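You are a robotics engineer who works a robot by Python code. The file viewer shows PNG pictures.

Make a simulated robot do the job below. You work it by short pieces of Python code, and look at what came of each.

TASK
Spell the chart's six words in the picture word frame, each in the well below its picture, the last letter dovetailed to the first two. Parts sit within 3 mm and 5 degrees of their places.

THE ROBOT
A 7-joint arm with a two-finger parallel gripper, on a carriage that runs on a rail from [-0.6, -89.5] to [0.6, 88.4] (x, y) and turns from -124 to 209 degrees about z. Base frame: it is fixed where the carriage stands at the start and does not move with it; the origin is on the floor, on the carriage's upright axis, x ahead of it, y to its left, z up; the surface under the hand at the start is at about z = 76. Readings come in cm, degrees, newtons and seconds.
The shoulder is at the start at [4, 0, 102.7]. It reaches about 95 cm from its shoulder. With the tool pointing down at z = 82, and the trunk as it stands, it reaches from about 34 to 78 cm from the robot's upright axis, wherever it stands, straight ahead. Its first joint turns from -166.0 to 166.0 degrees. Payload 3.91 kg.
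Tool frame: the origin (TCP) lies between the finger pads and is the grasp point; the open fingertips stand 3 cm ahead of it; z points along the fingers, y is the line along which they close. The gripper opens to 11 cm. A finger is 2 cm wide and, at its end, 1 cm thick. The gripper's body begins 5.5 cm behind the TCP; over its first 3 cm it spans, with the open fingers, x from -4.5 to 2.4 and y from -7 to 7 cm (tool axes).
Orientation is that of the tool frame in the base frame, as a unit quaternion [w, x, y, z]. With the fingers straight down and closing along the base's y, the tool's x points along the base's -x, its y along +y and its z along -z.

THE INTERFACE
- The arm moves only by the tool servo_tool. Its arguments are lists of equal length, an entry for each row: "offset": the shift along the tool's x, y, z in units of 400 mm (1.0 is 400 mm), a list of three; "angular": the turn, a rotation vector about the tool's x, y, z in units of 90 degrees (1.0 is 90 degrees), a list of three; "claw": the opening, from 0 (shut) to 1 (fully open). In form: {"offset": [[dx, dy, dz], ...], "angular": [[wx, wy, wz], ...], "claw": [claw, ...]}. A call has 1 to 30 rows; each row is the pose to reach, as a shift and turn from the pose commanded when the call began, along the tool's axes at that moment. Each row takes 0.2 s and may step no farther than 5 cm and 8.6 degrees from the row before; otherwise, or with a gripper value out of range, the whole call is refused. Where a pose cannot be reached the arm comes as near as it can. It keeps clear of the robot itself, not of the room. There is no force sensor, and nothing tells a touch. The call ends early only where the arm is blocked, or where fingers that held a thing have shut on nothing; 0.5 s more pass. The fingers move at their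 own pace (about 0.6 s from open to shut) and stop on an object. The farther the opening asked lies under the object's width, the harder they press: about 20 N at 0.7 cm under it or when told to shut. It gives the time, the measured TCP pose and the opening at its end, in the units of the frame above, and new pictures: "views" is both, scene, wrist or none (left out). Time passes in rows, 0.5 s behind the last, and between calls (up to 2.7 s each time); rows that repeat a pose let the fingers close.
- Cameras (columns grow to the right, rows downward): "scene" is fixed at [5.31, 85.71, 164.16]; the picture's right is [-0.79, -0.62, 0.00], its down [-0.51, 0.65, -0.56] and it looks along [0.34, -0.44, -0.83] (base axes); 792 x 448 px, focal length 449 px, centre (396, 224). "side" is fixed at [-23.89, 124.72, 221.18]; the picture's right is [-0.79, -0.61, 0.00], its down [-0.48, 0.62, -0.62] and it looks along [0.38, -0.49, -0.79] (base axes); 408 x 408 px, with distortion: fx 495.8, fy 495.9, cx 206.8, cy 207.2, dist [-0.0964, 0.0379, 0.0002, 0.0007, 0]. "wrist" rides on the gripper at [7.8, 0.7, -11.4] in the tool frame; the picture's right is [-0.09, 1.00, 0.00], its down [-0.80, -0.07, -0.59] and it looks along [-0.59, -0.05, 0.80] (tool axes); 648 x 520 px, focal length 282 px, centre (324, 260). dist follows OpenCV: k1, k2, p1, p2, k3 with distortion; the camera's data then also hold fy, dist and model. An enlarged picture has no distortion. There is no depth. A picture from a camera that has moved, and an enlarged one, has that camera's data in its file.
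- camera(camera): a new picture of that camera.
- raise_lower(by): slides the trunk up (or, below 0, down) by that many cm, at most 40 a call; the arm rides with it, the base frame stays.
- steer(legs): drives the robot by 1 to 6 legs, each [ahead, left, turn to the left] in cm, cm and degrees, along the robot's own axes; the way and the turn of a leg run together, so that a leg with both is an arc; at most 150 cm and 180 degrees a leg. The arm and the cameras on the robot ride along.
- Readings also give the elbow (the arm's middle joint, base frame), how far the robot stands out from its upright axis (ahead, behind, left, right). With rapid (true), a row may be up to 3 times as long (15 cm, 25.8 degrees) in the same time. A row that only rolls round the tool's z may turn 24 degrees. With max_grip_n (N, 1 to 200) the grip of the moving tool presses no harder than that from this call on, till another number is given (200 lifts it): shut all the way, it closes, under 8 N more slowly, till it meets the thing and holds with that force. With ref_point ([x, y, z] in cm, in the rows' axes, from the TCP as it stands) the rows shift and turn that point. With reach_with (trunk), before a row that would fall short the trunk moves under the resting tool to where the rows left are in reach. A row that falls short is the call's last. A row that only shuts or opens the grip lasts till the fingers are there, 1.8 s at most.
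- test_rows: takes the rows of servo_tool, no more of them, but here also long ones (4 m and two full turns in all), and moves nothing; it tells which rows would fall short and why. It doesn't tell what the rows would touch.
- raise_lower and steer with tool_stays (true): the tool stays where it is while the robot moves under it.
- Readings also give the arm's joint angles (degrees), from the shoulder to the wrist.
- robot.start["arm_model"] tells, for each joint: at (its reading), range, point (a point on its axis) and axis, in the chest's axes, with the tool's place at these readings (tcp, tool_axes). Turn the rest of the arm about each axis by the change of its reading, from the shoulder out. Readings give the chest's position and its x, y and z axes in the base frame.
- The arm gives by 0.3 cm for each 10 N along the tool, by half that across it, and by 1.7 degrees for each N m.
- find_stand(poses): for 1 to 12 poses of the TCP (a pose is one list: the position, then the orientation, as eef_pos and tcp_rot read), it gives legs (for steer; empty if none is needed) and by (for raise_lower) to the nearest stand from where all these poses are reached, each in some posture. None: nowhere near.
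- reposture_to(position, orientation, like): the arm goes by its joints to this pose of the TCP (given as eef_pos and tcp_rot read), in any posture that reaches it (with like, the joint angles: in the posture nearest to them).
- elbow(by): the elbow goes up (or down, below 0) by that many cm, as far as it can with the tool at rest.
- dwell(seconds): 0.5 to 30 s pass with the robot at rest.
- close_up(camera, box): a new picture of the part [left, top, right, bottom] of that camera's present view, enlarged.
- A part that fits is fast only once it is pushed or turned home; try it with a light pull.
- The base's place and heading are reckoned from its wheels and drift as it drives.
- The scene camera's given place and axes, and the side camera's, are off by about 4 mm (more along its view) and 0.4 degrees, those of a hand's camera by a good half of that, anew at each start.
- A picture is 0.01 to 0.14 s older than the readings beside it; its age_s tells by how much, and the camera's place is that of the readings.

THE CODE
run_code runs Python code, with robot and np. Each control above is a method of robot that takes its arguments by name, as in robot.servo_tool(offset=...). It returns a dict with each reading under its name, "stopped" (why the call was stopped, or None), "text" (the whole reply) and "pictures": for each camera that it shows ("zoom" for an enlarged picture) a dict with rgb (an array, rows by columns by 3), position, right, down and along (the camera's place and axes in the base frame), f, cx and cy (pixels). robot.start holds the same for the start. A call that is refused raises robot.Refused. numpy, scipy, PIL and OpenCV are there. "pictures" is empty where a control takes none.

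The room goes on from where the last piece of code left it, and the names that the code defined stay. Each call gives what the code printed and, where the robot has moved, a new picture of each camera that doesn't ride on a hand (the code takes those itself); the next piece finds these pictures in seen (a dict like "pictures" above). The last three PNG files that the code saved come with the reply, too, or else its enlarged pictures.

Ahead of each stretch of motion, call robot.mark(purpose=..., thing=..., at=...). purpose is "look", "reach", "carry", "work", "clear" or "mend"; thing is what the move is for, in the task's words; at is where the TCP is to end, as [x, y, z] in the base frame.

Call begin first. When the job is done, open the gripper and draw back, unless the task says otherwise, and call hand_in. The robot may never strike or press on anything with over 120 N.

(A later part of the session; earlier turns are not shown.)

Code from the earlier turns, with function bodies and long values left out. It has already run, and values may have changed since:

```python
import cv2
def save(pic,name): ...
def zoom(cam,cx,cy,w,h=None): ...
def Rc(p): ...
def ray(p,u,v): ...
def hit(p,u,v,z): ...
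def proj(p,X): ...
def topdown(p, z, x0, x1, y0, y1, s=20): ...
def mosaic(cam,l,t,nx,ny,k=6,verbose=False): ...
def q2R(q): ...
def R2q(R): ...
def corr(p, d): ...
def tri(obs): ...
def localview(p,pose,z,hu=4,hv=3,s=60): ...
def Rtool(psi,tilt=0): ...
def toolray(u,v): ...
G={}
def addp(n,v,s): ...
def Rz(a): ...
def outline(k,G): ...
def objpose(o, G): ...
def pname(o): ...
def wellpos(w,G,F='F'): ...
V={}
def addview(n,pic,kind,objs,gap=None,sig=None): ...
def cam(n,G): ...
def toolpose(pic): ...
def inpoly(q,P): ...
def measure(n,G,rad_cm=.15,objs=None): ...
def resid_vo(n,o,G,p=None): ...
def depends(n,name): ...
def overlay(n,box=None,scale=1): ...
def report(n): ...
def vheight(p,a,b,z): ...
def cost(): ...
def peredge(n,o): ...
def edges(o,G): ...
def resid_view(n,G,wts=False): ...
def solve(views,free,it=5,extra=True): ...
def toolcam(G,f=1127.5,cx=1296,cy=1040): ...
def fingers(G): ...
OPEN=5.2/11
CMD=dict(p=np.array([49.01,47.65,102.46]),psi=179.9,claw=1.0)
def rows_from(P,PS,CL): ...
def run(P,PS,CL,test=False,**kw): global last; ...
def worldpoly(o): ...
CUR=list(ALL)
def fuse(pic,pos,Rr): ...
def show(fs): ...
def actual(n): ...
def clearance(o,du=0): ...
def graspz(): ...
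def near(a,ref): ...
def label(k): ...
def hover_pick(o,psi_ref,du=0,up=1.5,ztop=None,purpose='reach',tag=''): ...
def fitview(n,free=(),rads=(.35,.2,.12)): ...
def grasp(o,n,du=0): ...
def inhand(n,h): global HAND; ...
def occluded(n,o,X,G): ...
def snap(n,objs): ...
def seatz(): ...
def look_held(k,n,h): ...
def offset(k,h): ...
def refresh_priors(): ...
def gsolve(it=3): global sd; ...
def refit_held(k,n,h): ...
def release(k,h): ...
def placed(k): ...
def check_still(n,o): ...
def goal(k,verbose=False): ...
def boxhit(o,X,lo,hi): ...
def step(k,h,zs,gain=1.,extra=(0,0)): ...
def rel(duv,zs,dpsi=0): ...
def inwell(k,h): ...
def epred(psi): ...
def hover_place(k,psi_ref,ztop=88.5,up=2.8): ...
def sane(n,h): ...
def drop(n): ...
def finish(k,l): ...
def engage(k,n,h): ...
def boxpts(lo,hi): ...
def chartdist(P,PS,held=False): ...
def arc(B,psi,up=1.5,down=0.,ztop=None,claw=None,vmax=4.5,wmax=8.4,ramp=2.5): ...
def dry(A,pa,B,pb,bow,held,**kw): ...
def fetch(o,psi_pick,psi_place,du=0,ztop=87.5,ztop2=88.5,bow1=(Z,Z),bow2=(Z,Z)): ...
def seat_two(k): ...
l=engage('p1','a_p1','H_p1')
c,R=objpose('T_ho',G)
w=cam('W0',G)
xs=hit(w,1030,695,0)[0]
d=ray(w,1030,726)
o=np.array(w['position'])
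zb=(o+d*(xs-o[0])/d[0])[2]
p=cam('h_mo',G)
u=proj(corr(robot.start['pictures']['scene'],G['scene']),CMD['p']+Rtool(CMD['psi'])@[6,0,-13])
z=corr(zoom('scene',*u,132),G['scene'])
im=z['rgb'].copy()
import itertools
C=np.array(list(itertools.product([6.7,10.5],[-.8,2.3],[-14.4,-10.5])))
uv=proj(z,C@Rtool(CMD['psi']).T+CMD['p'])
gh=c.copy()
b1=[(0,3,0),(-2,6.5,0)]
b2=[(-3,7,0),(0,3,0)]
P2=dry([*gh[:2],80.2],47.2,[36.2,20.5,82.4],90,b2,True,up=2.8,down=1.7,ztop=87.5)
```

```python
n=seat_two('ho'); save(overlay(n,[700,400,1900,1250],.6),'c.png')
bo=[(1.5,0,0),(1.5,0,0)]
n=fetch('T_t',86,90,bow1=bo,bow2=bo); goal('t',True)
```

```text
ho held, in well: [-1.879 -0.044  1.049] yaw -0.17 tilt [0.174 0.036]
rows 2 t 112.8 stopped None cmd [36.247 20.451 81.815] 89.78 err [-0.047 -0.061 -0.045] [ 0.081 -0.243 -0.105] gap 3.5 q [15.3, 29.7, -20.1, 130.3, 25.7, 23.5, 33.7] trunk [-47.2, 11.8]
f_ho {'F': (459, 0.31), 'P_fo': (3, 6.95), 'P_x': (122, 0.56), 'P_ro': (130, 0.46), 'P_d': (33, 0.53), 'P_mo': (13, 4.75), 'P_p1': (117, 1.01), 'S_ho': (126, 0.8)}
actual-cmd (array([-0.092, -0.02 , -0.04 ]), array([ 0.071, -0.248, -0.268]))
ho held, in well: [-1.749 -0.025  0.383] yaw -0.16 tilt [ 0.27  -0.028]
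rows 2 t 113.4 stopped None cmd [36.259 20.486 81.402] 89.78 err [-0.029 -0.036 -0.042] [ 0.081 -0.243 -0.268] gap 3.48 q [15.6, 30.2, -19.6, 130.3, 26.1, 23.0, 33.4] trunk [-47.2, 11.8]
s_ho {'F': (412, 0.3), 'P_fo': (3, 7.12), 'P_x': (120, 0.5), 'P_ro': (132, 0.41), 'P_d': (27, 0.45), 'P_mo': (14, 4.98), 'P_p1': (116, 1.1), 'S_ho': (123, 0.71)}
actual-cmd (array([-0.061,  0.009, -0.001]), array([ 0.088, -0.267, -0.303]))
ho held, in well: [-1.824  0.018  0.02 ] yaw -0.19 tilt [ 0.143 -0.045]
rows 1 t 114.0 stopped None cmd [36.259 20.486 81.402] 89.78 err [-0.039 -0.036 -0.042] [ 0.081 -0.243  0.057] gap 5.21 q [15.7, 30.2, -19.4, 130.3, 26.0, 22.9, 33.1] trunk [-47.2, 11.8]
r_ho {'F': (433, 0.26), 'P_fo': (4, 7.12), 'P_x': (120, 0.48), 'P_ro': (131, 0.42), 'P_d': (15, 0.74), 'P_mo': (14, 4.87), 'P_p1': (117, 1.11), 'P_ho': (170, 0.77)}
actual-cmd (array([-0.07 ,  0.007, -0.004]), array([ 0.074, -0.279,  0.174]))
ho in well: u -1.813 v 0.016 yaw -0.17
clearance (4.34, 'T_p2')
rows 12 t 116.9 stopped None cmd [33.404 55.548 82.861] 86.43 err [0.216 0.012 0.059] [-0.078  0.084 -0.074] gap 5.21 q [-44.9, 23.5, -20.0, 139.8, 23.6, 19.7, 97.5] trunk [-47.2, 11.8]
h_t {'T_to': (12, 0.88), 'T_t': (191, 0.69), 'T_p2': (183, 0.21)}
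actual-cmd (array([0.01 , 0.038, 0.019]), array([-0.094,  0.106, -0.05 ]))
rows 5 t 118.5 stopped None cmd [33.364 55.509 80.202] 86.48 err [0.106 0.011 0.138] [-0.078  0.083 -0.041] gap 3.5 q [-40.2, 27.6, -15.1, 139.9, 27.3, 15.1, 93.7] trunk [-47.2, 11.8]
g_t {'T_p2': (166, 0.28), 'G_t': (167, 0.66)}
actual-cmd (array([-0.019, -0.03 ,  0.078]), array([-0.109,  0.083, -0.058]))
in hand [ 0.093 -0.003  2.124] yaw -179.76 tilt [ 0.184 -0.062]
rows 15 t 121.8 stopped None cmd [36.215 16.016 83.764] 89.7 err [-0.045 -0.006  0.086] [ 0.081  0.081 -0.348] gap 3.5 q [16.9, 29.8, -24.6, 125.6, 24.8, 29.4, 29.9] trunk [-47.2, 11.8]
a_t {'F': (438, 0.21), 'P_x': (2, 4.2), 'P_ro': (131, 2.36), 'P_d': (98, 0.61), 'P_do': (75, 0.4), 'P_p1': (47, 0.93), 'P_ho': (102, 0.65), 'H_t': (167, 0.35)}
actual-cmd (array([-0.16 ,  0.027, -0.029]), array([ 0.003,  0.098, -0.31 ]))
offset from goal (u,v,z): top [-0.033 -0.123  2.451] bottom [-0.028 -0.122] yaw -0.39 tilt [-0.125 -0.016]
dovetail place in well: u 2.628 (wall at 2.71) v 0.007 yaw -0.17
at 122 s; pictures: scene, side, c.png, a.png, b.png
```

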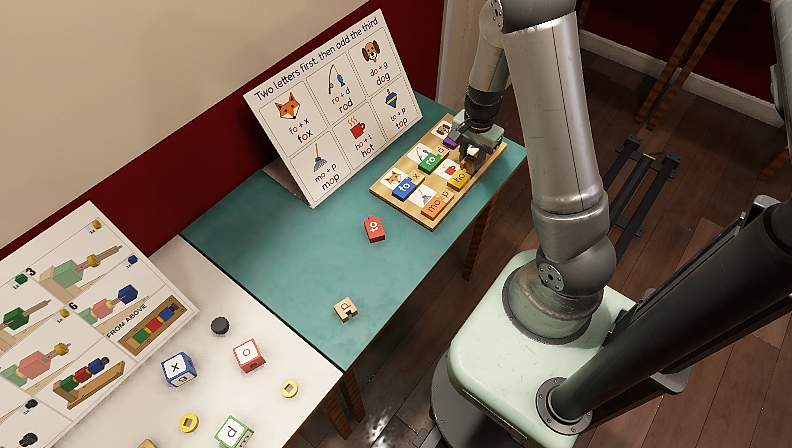

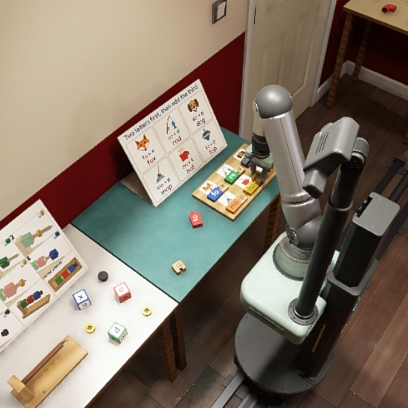

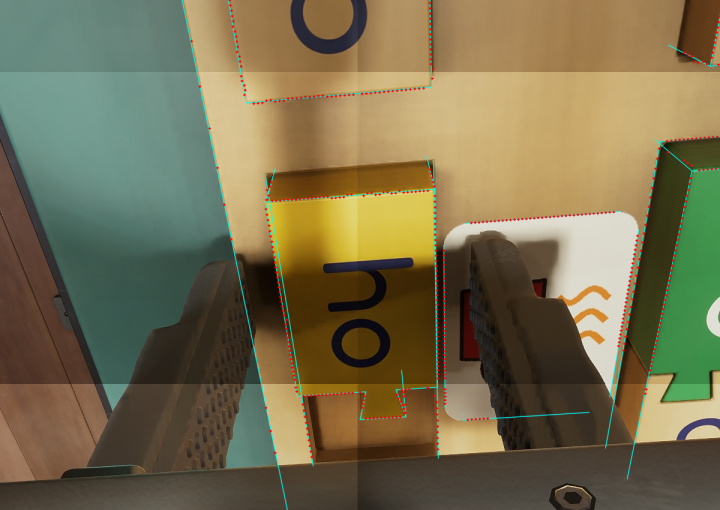

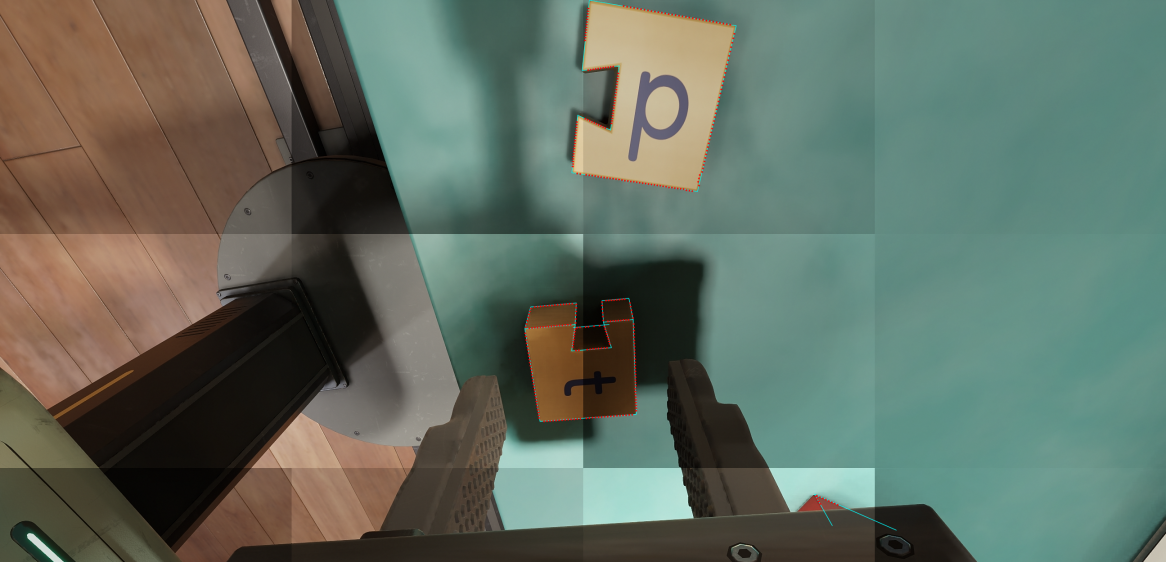

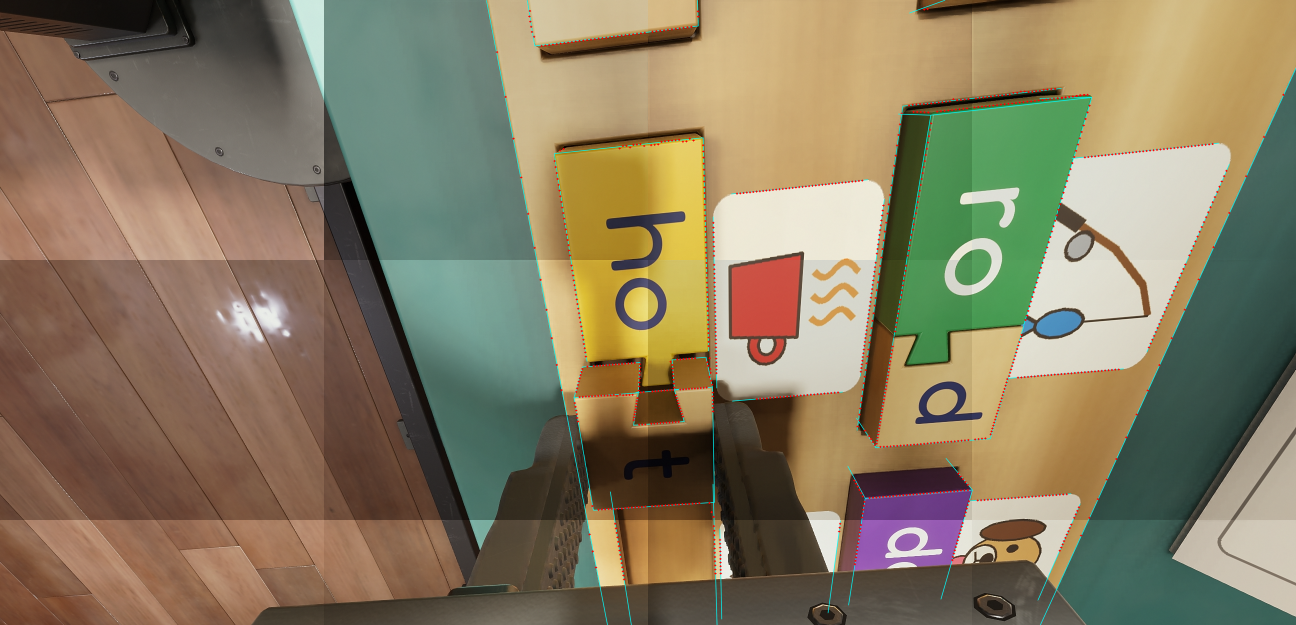

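```python
def epred(psi): return np.array([-.085,-.005,-.02])
l=engage('t','a_t','H_t'); n=finish('t',l); save(zoom('wrist',322,200,190),'a.png')
```

```text
offset from goal (u,v,z): top [-0.033 -0.123  2.451] bottom [-0.028 -0.122] yaw -0.39 tilt [-0.125 -0.016]
rows 4 t 122.9 stopped None cmd [36.297 16.002 83.193] 89.93 err [ 0.003 -0.092  0.017] [0.162 0.324 0.067] gap 3.5 q [17.4, 30.6, -24.0, 125.1, 25.1, 29.1, 29.3] trunk [-47.2, 11.8]
e_t {'F': (426, 0.21), 'P_ro': (131, 2.64), 'P_d': (102, 0.73), 'P_do': (74, 0.32), 'P_p1': (44, 1.38), 'P_ho': (80, 0.61), 'H_t_e': (129, 0.33)}
actual-cmd (array([-0.055, -0.053,  0.111]), array([ 0.071,  0.176, -0.012]))
t held, in well: [2.684 0.067 2.018] yaw 0.05 tilt [-0.022  0.073]
offset from goal (u,v,z): top [0.056 0.06  2.018] bottom [0.057 0.057] yaw 0.14 tilt [-0.022  0.073]
rows 4 t 123.9 stopped None cmd [36.257 16.056 81.655] 89.93 err [ 0.073 -0.106  0.035] [0.162 0.324 0.067] gap 3.5 q [18.9, 32.6, -22.2, 125.2, 26.7, 26.8, 27.8] trunk [-47.2, 11.8]
f_t {'F': (400, 0.2), 'P_ro': (136, 3.21), 'P_d': (110, 0.76), 'P_do': (57, 0.53), 'P_p1': (46, 1.15), 'P_ho': (116, 0.73), 'S_t': (99, 0.36)}
actual-cmd (array([-0.015, -0.075, -0.022]), array([ 0.053,  0.151, -0.008]))
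t held, in well: [2.651 0.064 0.344] yaw 0.11 tilt [0.041 0.084]
rows 2 t 124.5 stopped None cmd [36.257 16.056 81.16 ] 89.93 err [ 0.103  0.024 -0.03 ] [0.    0.162 0.067] gap 3.5 q [19.3, 33.1, -21.7, 125.3, 27.2, 26.2, 27.5] trunk [-47.2, 11.8]
s_t {'F': (405, 0.3), 'P_ro': (131, 1.49), 'P_d': (111, 0.79), 'P_do': (57, 0.32), 'P_p1': (46, 1.13), 'P_ho': (117, 0.89), 'S_t': (34, 0.34)}
actual-cmd (array([-0.021, -0.059,  0.096]), array([-0.055,  0.072, -0.037]))
t held, in well: [ 2.619  0.062 -0.023] yaw -0.01 tilt [-0.238  0.029]
rows 1 t 125.1 stopped None cmd [36.257 16.056 81.16 ] 89.93 err [ 0.053 -0.176  0.13 ] [0.    0.162 0.067] gap 5.24 q [19.4, 33.2, -21.6, 125.3, 27.3, 26.0, 27.4] trunk [-47.2, 11.8]
r_t {'F': (398, 0.29), 'P_ro': (134, 1.55), 'P_d': (112, 0.71), 'P_do': (41, 0.43), 'P_p1': (45, 1.32), 'P_ho': (116, 0.97), 'P_t': (74, 0.54)}
actual-cmd (array([-0.023, -0.061, -0.005]), array([-0.015,  0.054, -0.045]))
t in well: u 2.61 v 0.054 yaw -0.27
at 125 s; pictures: scene, side, a.png
```

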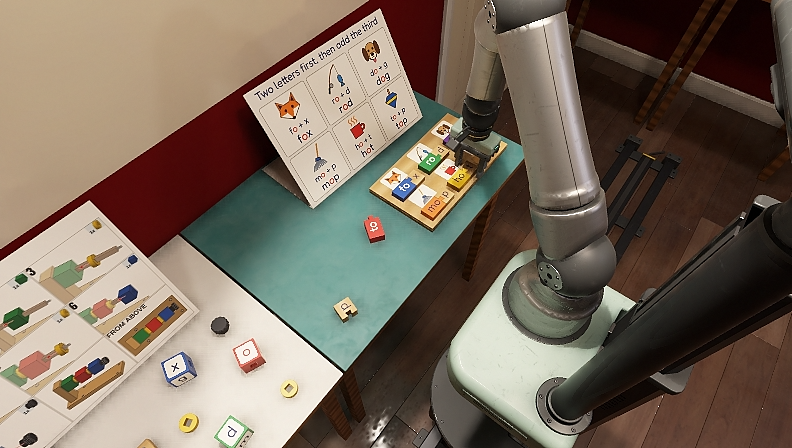

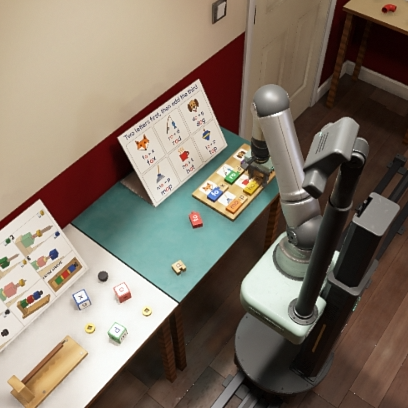

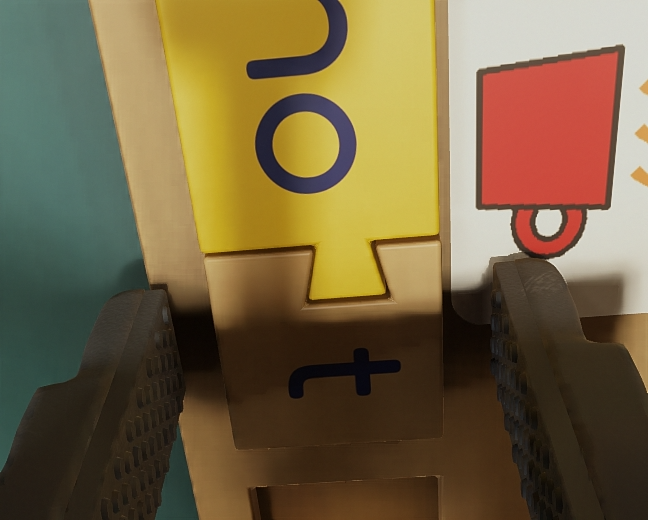

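```python
def epred(psi): return np.array([-.06,-.02,0.])
n=fetch('T_to',145,90)
```

```text
clearance (4.66, 'F')
rows 11 t 127.6 stopped None cmd [44.044 43.922 82.861] 145.23 err [-0.104 -0.132  0.139] [ 0.109 -0.034 -0.036] gap 5.24 q [-12.5, 28.2, -9.9, 127.0, 11.2, 25.5, 28.3] trunk [-47.2, 11.8]
h_to {'F': (110, 0.27), 'T_to': (206, 0.94), 'P_mo': (116, 0.99), 'P_p1': (67, 0.84), 'P_ho': (58, 1.23), 'P_t': (18, 0.66)}
actual-cmd (array([-0.015, -0.194,  0.146]), array([ 0.098, -0.056, -0.148]))
rows 5 t 129.4 stopped None cmd [44.029 44.116 80.076] 145.38 err [-0.009  0.124 -0.126] [ 0.219 -0.068  0.178] gap 3.53 q [-11.3, 32.5, -8.0, 127.0, 12.5, 21.1, 27.2] trunk [-47.2, 11.8]
g_to {'F': (78, 0.25), 'P_mo': (120, 1.16), 'P_p1': (37, 0.98), 'P_ho': (32, 1.55), 'G_to': (182, 0.6)}
actual-cmd (array([-0.046, -0.037, -0.116]), array([ 0.126, -0.125,  0.154]))
in hand [-0.115  0.009  1.804] yaw -179.95 tilt [-0.26   0.191]
rows 14 t 132.5 stopped None cmd [36.166  9.866 82.013] 89.59 err [ 0.114 -0.036 -0.113] [ 0.162 -0.001 -0.074] gap 3.49 q [25.1, 35.9, -23.2, 117.7, 26.3, 31.5, 23.2] trunk [-47.2, 11.8]
a_to {'F': (385, 0.29), 'P_ro': (5, 3.69), 'P_d': (125, 0.69), 'P_do': (128, 0.53), 'P_g': (29, 0.72), 'P_ho': (19, 1.08), 'P_t': (117, 1.48), 'H_to': (183, 0.43)}
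actual-cmd (array([ 0.02 , -0.017, -0.048]), array([ 0.153,  0.005, -0.068]))
offset from goal (u,v,z): top [0.035 0.082 1.01 ] bottom [0.014 0.076] yaw 0.04 tilt [0.563 0.149]
at 132 s; pictures: scene, side, a.png, b.png
```

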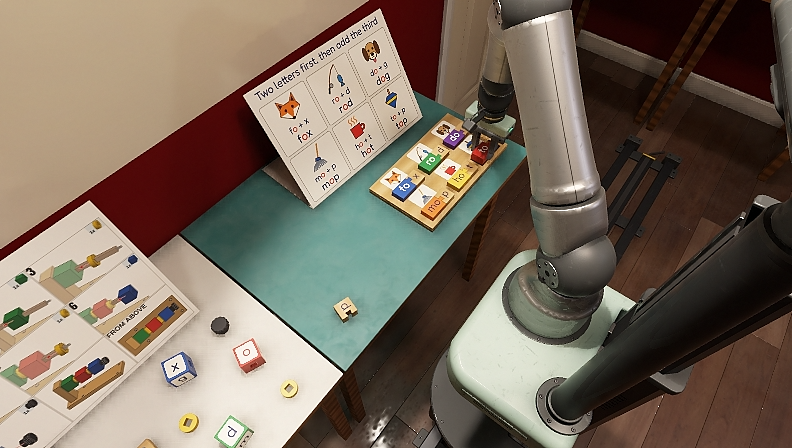

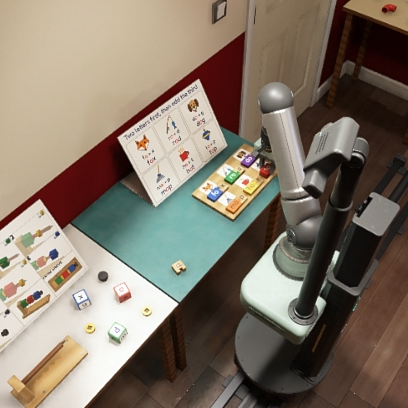

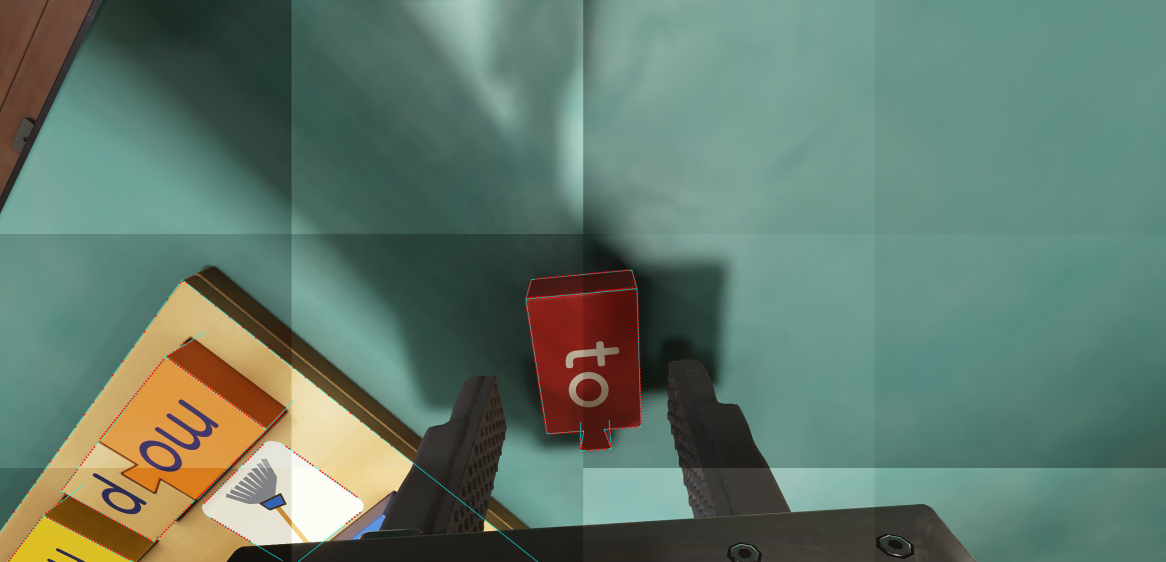

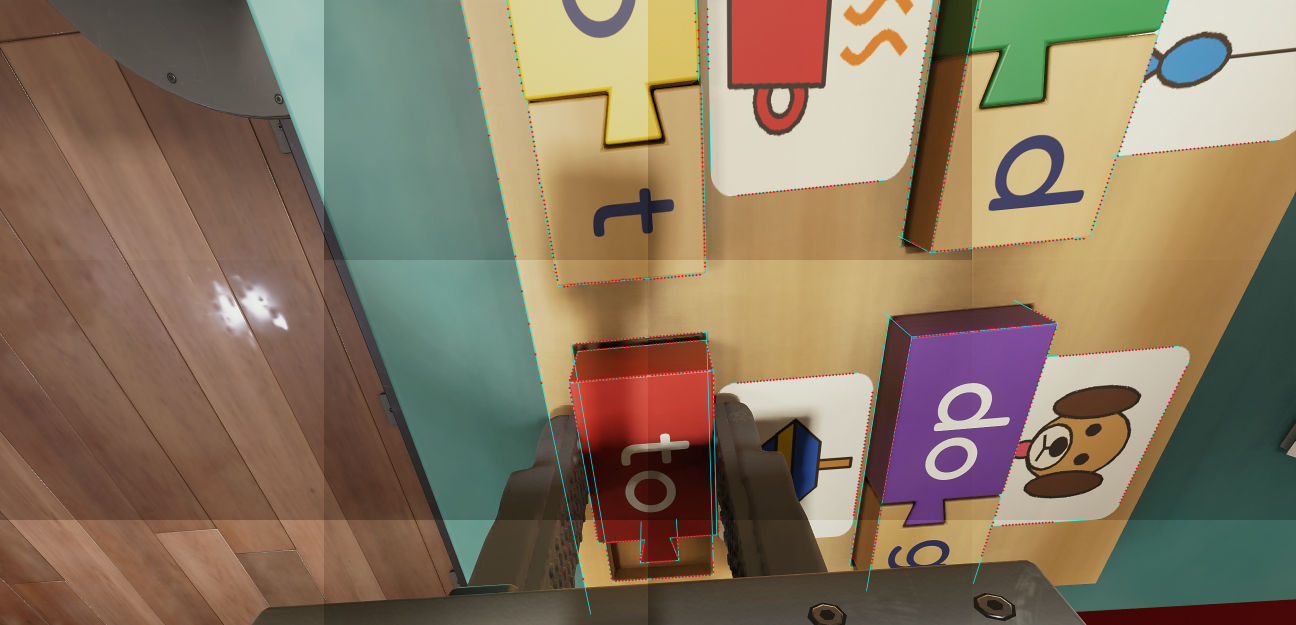

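```python
n=seat_two('to'); save(overlay(n,[700,400,1900,1250],.6),'c.png')
def epred(psi): return np.array([-.045,-.02,0.])
n=fetch('T_p2',164,90,bow1=bo,bow2=bo); goal('p2',True)
```

```text
to held, in well: [-1.805  0.082  1.01 ] yaw 0.04 tilt [0.563 0.149]
rows 2 t 133.3 stopped None cmd [36.128  9.863 81.423] 89.56 err [ 0.132 -0.083 -0.093] [ 0.243 -0.082 -0.05 ] gap 3.49 q [25.6, 36.5, -22.7, 117.8, 26.8, 30.8, 22.7] trunk [-47.2, 11.8]
f_to {'F': (356, 0.28), 'P_ro': (4, 4.47), 'P_d': (120, 0.95), 'P_do': (127, 0.56), 'P_g': (25, 0.66), 'P_ho': (17, 1.33), 'P_t': (117, 1.36), 'S_to': (146, 0.26)}
actual-cmd (array([-0.031, -0.081,  0.003]), array([ 0.146, -0.001, -0.032]))
to held, in well: [-1.736 -0.007  0.47 ] yaw 0.02 tilt [0.542 0.152]
rows 2 t 133.9 stopped None cmd [36.132  9.905 80.923] 89.56 err [-0.042  0.005  0.027] [ 0.081 -0.081 -0.05 ] gap 3.49 q [25.8, 37.0, -22.3, 117.9, 27.1, 30.1, 22.5] trunk [-47.2, 11.8]
s_to {'F': (311, 0.34), 'P_ro': (6, 4.05), 'P_d': (103, 0.77), 'P_do': (126, 0.57), 'P_g': (19, 0.71), 'P_ho': (18, 1.15), 'P_t': (117, 1.5), 'S_to': (141, 0.26)}
actual-cmd (array([-0.049, -0.004,  0.038]), array([ 0.08 , -0.036, -0.036]))
to held, in well: [-1.851 -0.023  0.004] yaw -0.02 tilt [0.456 0.099]
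rows 1 t 134.5 stopped None cmd [36.132  9.905 80.923] 89.56 err [-0.082 -0.015 -0.153] [ 0.162 -0.001 -0.05 ] gap 5.18 q [25.9, 37.1, -22.2, 117.9, 27.2, 30.0, 22.5] trunk [-47.2, 11.8]
r_to {'F': (325, 0.3), 'P_ro': (6, 4.16), 'P_d': (107, 0.82), 'P_do': (130, 0.51), 'P_g': (11, 0.89), 'P_ho': (18, 1.16), 'P_t': (117, 1.56), 'P_to': (187, 0.79)}
actual-cmd (array([-0.046,  0.013, -0.064]), array([ 0.08 ,  0.026, -0.031]))
to in well: u -1.85 v -0.021 yaw 0.01
clearance (23.33, 'F')
rows 16 t 138.2 stopped None cmd [36.229 62.864 82.861] 163.85 err [ 0.161  0.016 -0.161] [ 0.113 -0.016 -0.177] gap 5.18 q [-38.4, 27.5, -4.7, 129.0, 5.4, 23.7, 45.6] trunk [-47.2, 11.8]
h_p2 {'F': (26, 0.3), 'T_p2': (195, 0.48), 'P_mo': (30, 0.23)}
actual-cmd (array([ 0.116,  0.043, -0.118]), array([ 0.057, -0.073, -0.273]))
rows 5 t 139.7 stopped None cmd [36.083 62.821 80.34 ] 164.12 err [-0.093 -0.081 -0.07 ] [ 0.114 -0.016  0.004] gap 3.55 q [-37.7, 30.9, -3.8, 129.4, 5.9, 19.8, 44.7] trunk [-47.2, 11.8]
g_p2 {'F': (12, 0.04), 'P_mo': (3, 0.81), 'G_p2': (174, 0.33)}
actual-cmd (array([-0.005, -0.089, -0.076]), array([ 0.066, -0.045, -0.009]))
in hand [-0.122  0.005  2.109] yaw -179.41 tilt [0.079 0.047]
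rows 19 t 143.8 stopped None cmd [36.099  5.483 83.718] 90.13 err [ 0.001 -0.073  0.062] [-0.081 -0.081  0.193] gap 3.55 q [27.1, 37.3, -26.4, 111.7, 26.5, 37.0, 19.3] trunk [-47.2, 11.8]
a_p2 {'F': (270, 0.45), 'P_d': (34, 0.35), 'P_do': (129, 0.33), 'P_g': (100, 1.03), 'P_t': (54, 0.35), 'P_to': (117, 0.93), 'H_p2': (171, 0.26)}
actual-cmd (array([-0.069,  0.029, -0.036]), array([ 0.039, -0.032,  0.067]))
offset from goal (u,v,z): top [-0.051 -0.024  2.423] bottom [-0.049 -0.02 ] yaw 0.08 tilt [-0.063 -0.093]
dovetail place in well: u 2.59 (wall at 2.71) v -0.02 yaw 0.01
at 144 s; pictures: scene, side, c.png, a.png, b.png
```

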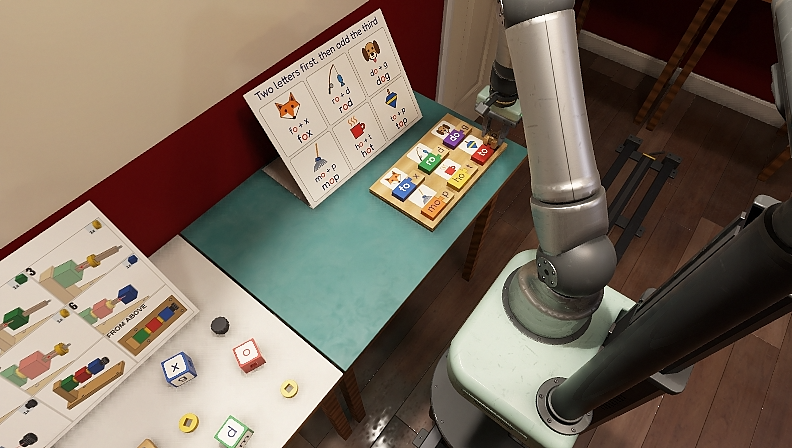

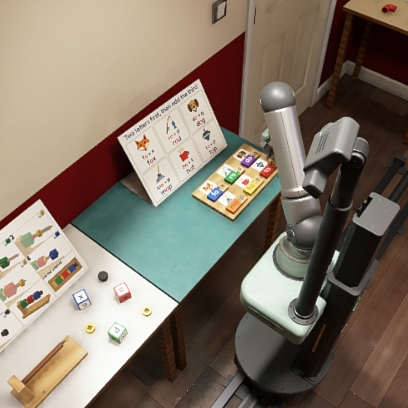

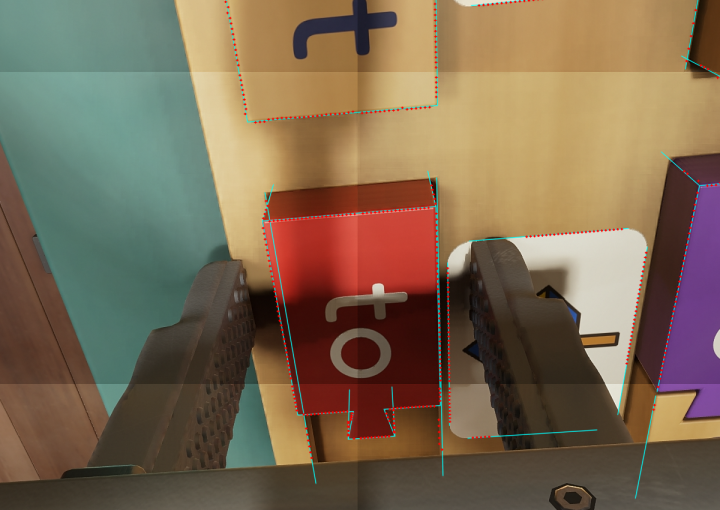

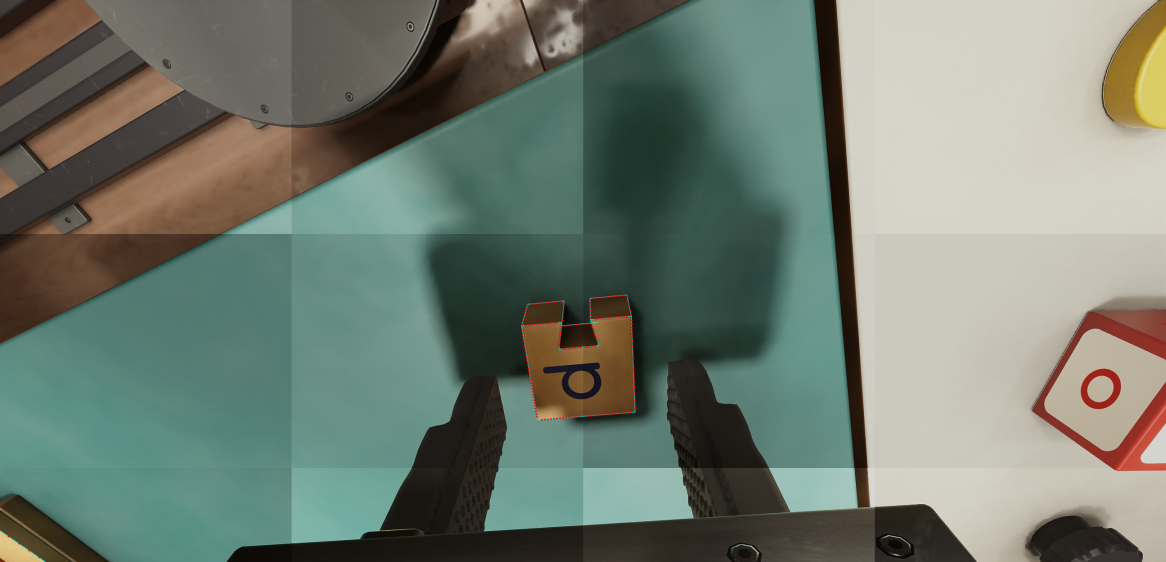

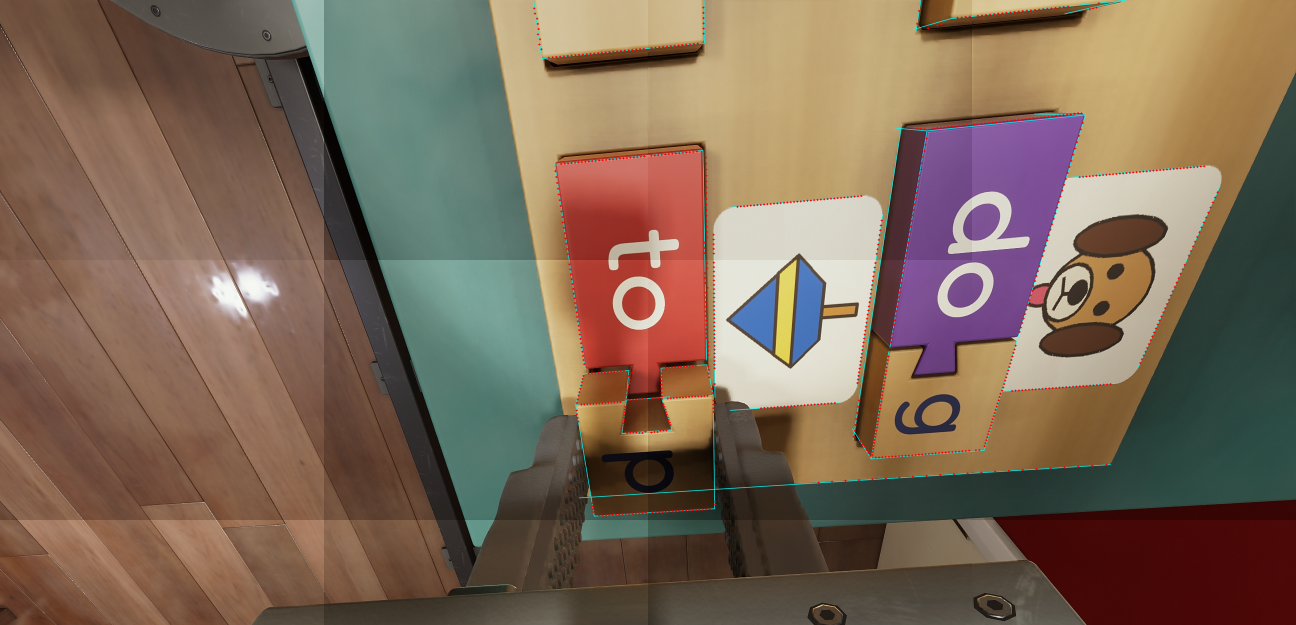

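```python
GAP=.035
l=engage('p2','a_p2','H_p2'); n=finish('p2',l); save(zoom('wrist',322,200,190),'a.png')
A=CMD['p'].copy(); robot.mark(purpose='clear',thing='picture word frame',at=[float(A[0]),float(A[1]),float(A[2]+18)])
zs=[1,3.5,7.5,12,15.5,17.4,18]
run([A+[0,0,z] for z in zs],[CMD['psi']]*7,[OPEN,OPEN,.65,.85,1,1,1])
snap('end',CUR); fitview('end'); save(cv2.resize(V['end']['pic']['rgb'][:1100,600:2200],None,fx=.8,fy=.8,interpolation=cv2.INTER_AREA),'b.png')
ze=zoom('scene',440,170,230); save(cv2.resize(ze['rgb'],None,fx=1.7,fy=1.7,interpolation=cv2.INTER_CUBIC),'c.png')
```

```text
offset from goal (u,v,z): top [-0.041 -0.024  2.423] bottom [-0.039 -0.02 ] yaw 0.08 tilt [-0.063 -0.093]
rows 3 t 144.8 stopped None cmd [36.108  5.47  83.175] 90.08 err [ 0.062 -0.05   0.015] [0.    0.    0.243] gap 3.55 q [27.4, 37.9, -26.0, 111.6, 26.8, 36.6, 19.1] trunk [-47.2, 11.8]
e_p2 {'F': (268, 0.24), 'P_d': (18, 0.18), 'P_do': (130, 0.5), 'P_g': (102, 1.03), 'P_t': (52, 0.52), 'P_to': (117, 1.27), 'H_p2_e': (132, 0.34)}
actual-cmd (array([-0.002,  0.002,  0.04 ]), array([0.021, 0.007, 0.13 ]))
p2 held, in well: [2.578 0.03  1.959] yaw 0.11 tilt [-0.067 -0.018]
offset from goal (u,v,z): top [-0.002  0.05   1.959] bottom [0.    0.051] yaw 0.1 tilt [-0.067 -0.018]
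rows 4 t 145.9 stopped None cmd [36.09   5.47  81.696] 90.08 err [0.06  0.    0.014] [-0.081 -0.081  0.081] gap 3.55 q [28.4, 39.5, -24.8, 111.7, 27.9, 34.8, 18.1] trunk [-47.2, 11.8]
f_p2 {'F': (272, 0.39), 'P_do': (132, 0.86), 'P_g': (109, 1.12), 'P_t': (46, 0.42), 'P_to': (118, 1.74), 'S_p2': (106, 0.28)}
actual-cmd (array([-0.066, -0.026,  0.013]), array([-0.029, -0.021,  0.093]))
p2 held, in well: [ 2.609 -0.053  0.452] yaw 0.01 tilt [-0.038  0.073]
rows 2 t 146.4 stopped None cmd [36.09   5.47  81.094] 90.08 err [-0.14  -0.03   0.056] [-0.081 -0.081  0.243] gap 3.55 q [28.7, 40.0, -24.4, 111.7, 28.3, 34.2, 17.8] trunk [-47.2, 11.8]
s_p2 {'F': (263, 0.45), 'P_do': (130, 0.98), 'P_g': (112, 1.13), 'P_t': (49, 0.14), 'P_to': (117, 1.69), 'S_p2': (46, 0.23)}
actual-cmd (array([-0.067, -0.029,  0.121]), array([-0.043, -0.077,  0.134]))
p2 held, in well: [ 2.61  -0.053 -0.041] yaw 0.04 tilt [-0.091  0.007]
rows 1 t 147.0 stopped None cmd [36.09   5.47  81.094] 90.08 err [-0.07  -0.13   0.006] [-0.081 -0.081  0.243] gap 5.24 q [28.8, 40.1, -24.4, 111.7, 28.3, 34.0, 17.7] trunk [-47.2, 11.8]
r_p2 {'F': (259, 0.52), 'P_do': (132, 0.7), 'P_g': (112, 1.2), 'P_t': (46, 0.1), 'P_to': (118, 2.01), 'P_p2': (79, 0.49)}
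actual-cmd (array([-0.074, -0.047,  0.017]), array([-0.058, -0.074,  0.137]))
p2 in well: u 2.593 v -0.045 yaw 0.14
rows 7 t 148.9 stopped None cmd [36.09   5.47  99.094] 90.08 err [-0.04  -0.03  -0.134] [-0.081 -0.243  0.162] gap 10.97 q [20.3, 22.5, -34.5, 106.2, 15.3, 55.6, 28.2] trunk [-47.2, 11.8]
end {'F': (296, 0.28), 'P_d': (54, 0.61), 'P_do': (84, 0.31), 'P_g': (57, 0.68), 'P_t': (64, 0.45), 'P_to': (63, 1.35), 'P_p2': (55, 0.45)}
actual-cmd (array([-0.127, -0.006, -0.108]), array([-0.144, -0.219,  0.133]))
at 149 s; pictures: scene, side, a.png, b.png, c.png
```

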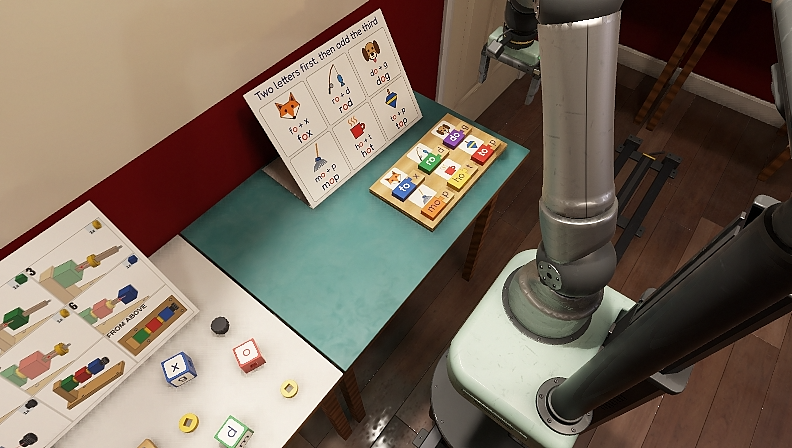

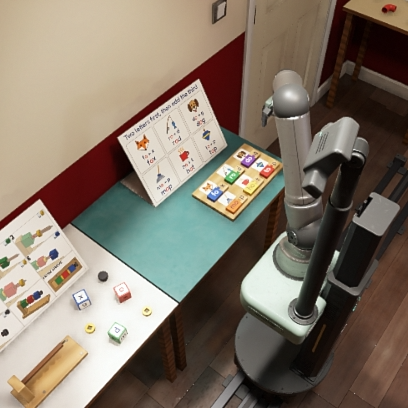

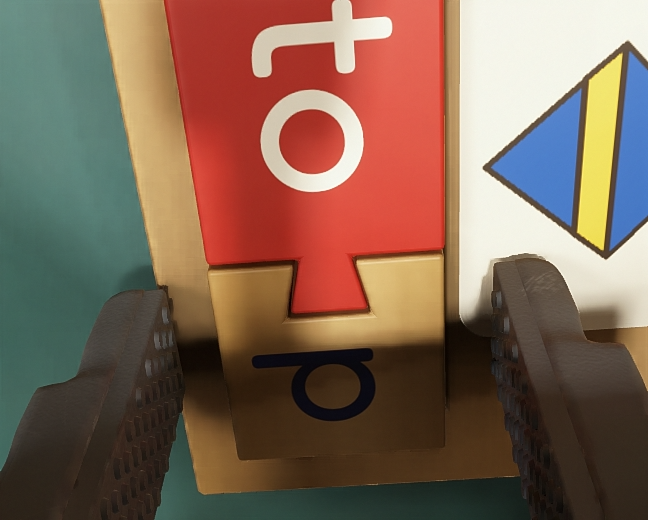

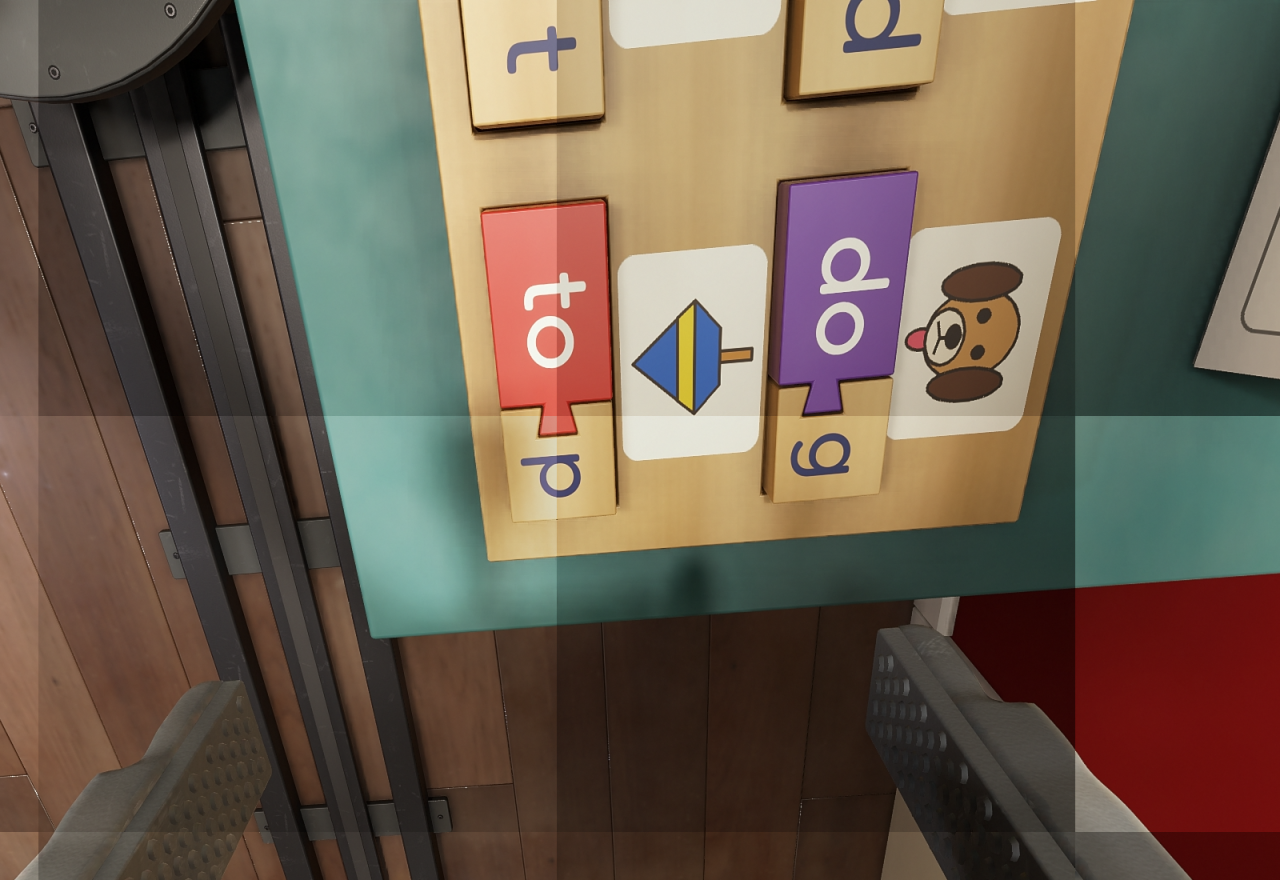

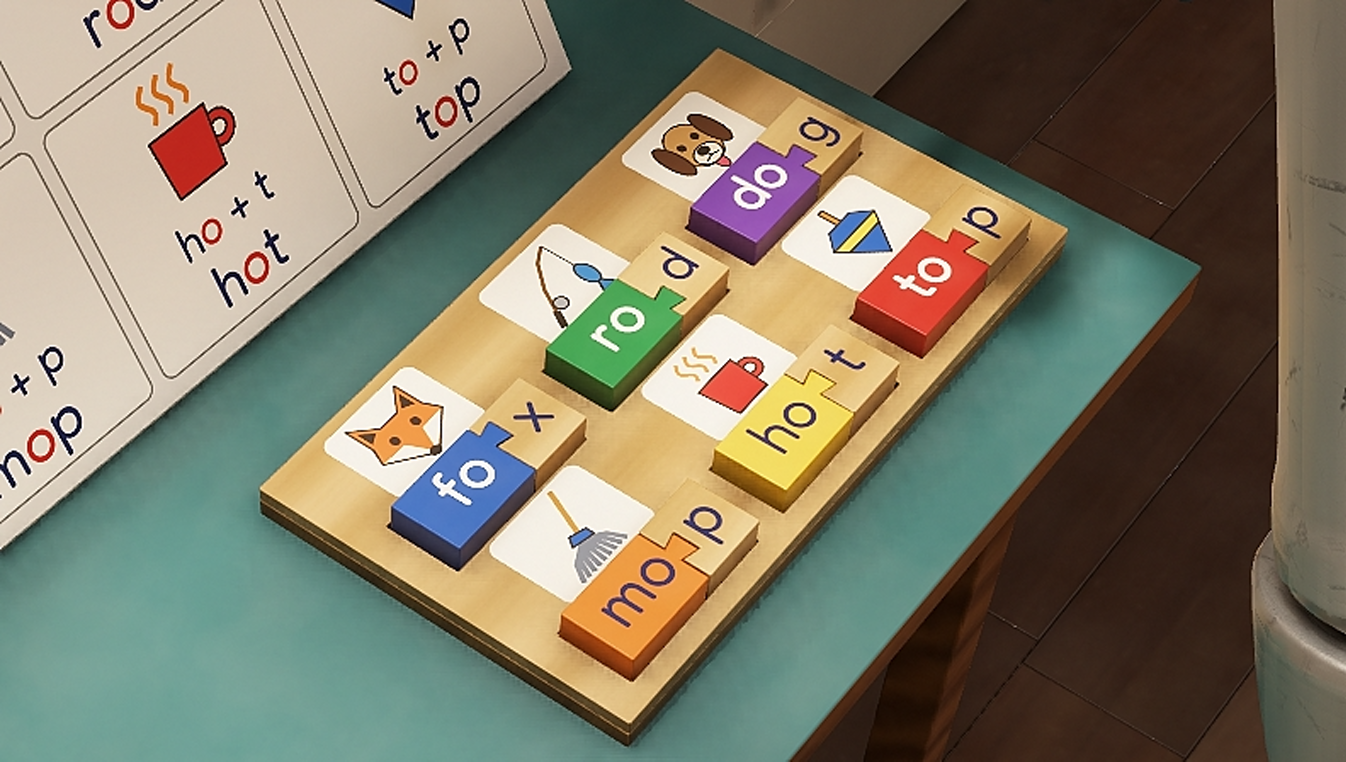

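```python
S1=mosaic('scene',240,90,3,2); addview('S1',S1,'scene',CUR)
Ps=[o for o in CUR if o[0]=='P']
for rad in(.2,.13):
    measure('S1',G,rad); solve(['S1'],Ps,4,False)
report('S1')
for o in Ps: placed(pname(o))
save(topdown(cam('S1',G),seatz(),29,55,0,38,30),'a.png')
a=robot.start['pictures']['scene']['rgb']; b=robot.camera(camera='scene')['pictures']['scene']['rgb']
save(np.vstack([b,cv2.absdiff(a,b)]),'b.png')
```

```text
S1 {'F': (396, 0.2), 'P_fo': (40, 0.1), 'P_x': (29, 0.15), 'P_ro': (35, 0.06), 'P_d': (27, 0.29), 'P_do': (37, 0.07), 'P_g': (25, 0.14), 'P_mo': (44, 0.04), 'P_p1': (31, 0.13), 'P_ho': (34, 0.05), 'P_t': (25, 0.17), 'P_to': (37, 0.06), 'P_p2': (26, 0.3)}
fo in well: u -1.769 v -0.018 yaw 0.34
x in well: u 2.65 v -0.023 yaw 0.45
ro in well: u -1.8 v 0.074 yaw 0.1
d in well: u 2.628 v 0.069 yaw -0.11
do in well: u -1.866 v 0.011 yaw 0.48
g in well: u 2.606 v 0.052 yaw 0.52
mo in well: u -1.863 v 0.017 yaw -0.56
p1 in well: u 2.613 v -0.004 yaw 0.25
ho in well: u -1.852 v 0.044 yaw 0.14
t in well: u 2.599 v 0.06 yaw -0.36
to in well: u -1.863 v -0.005 yaw -0.23
p2 in well: u 2.569 v -0.027 yaw 0.66
at 149 s; pictures: a.png, b.png
```

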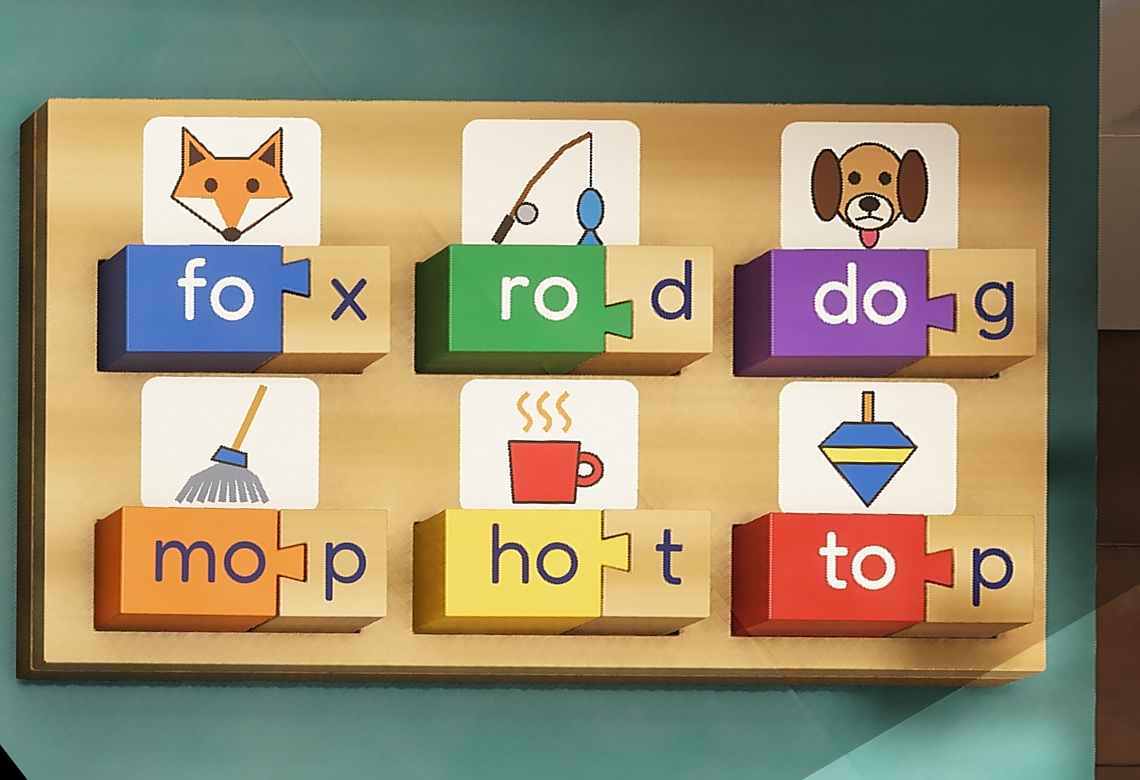

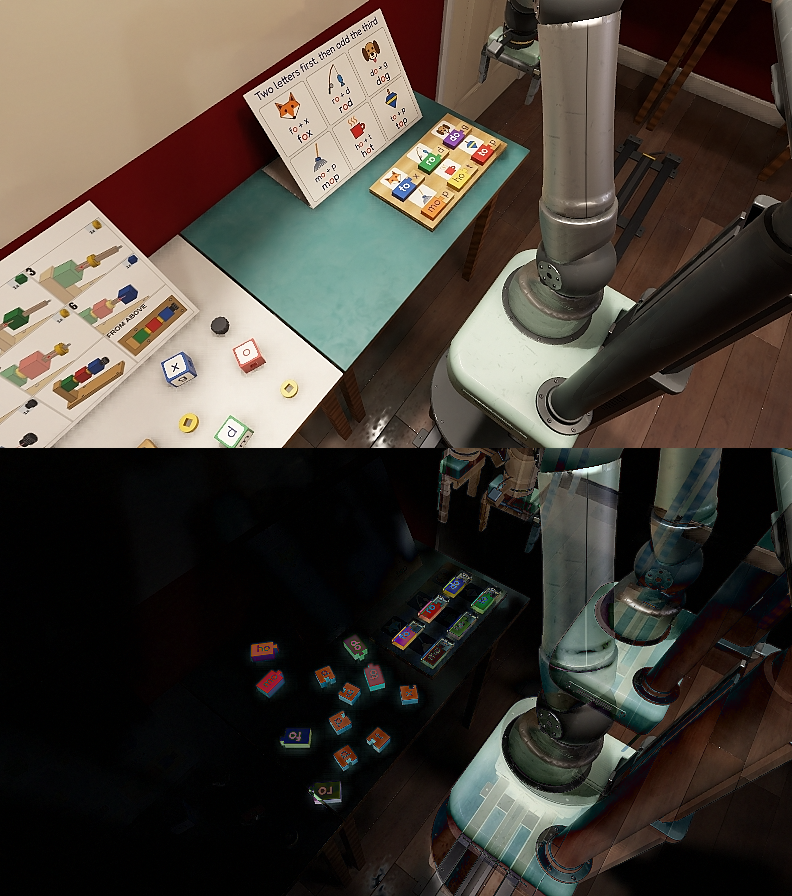

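Request:
hand_in()

```text
Handed in.
```

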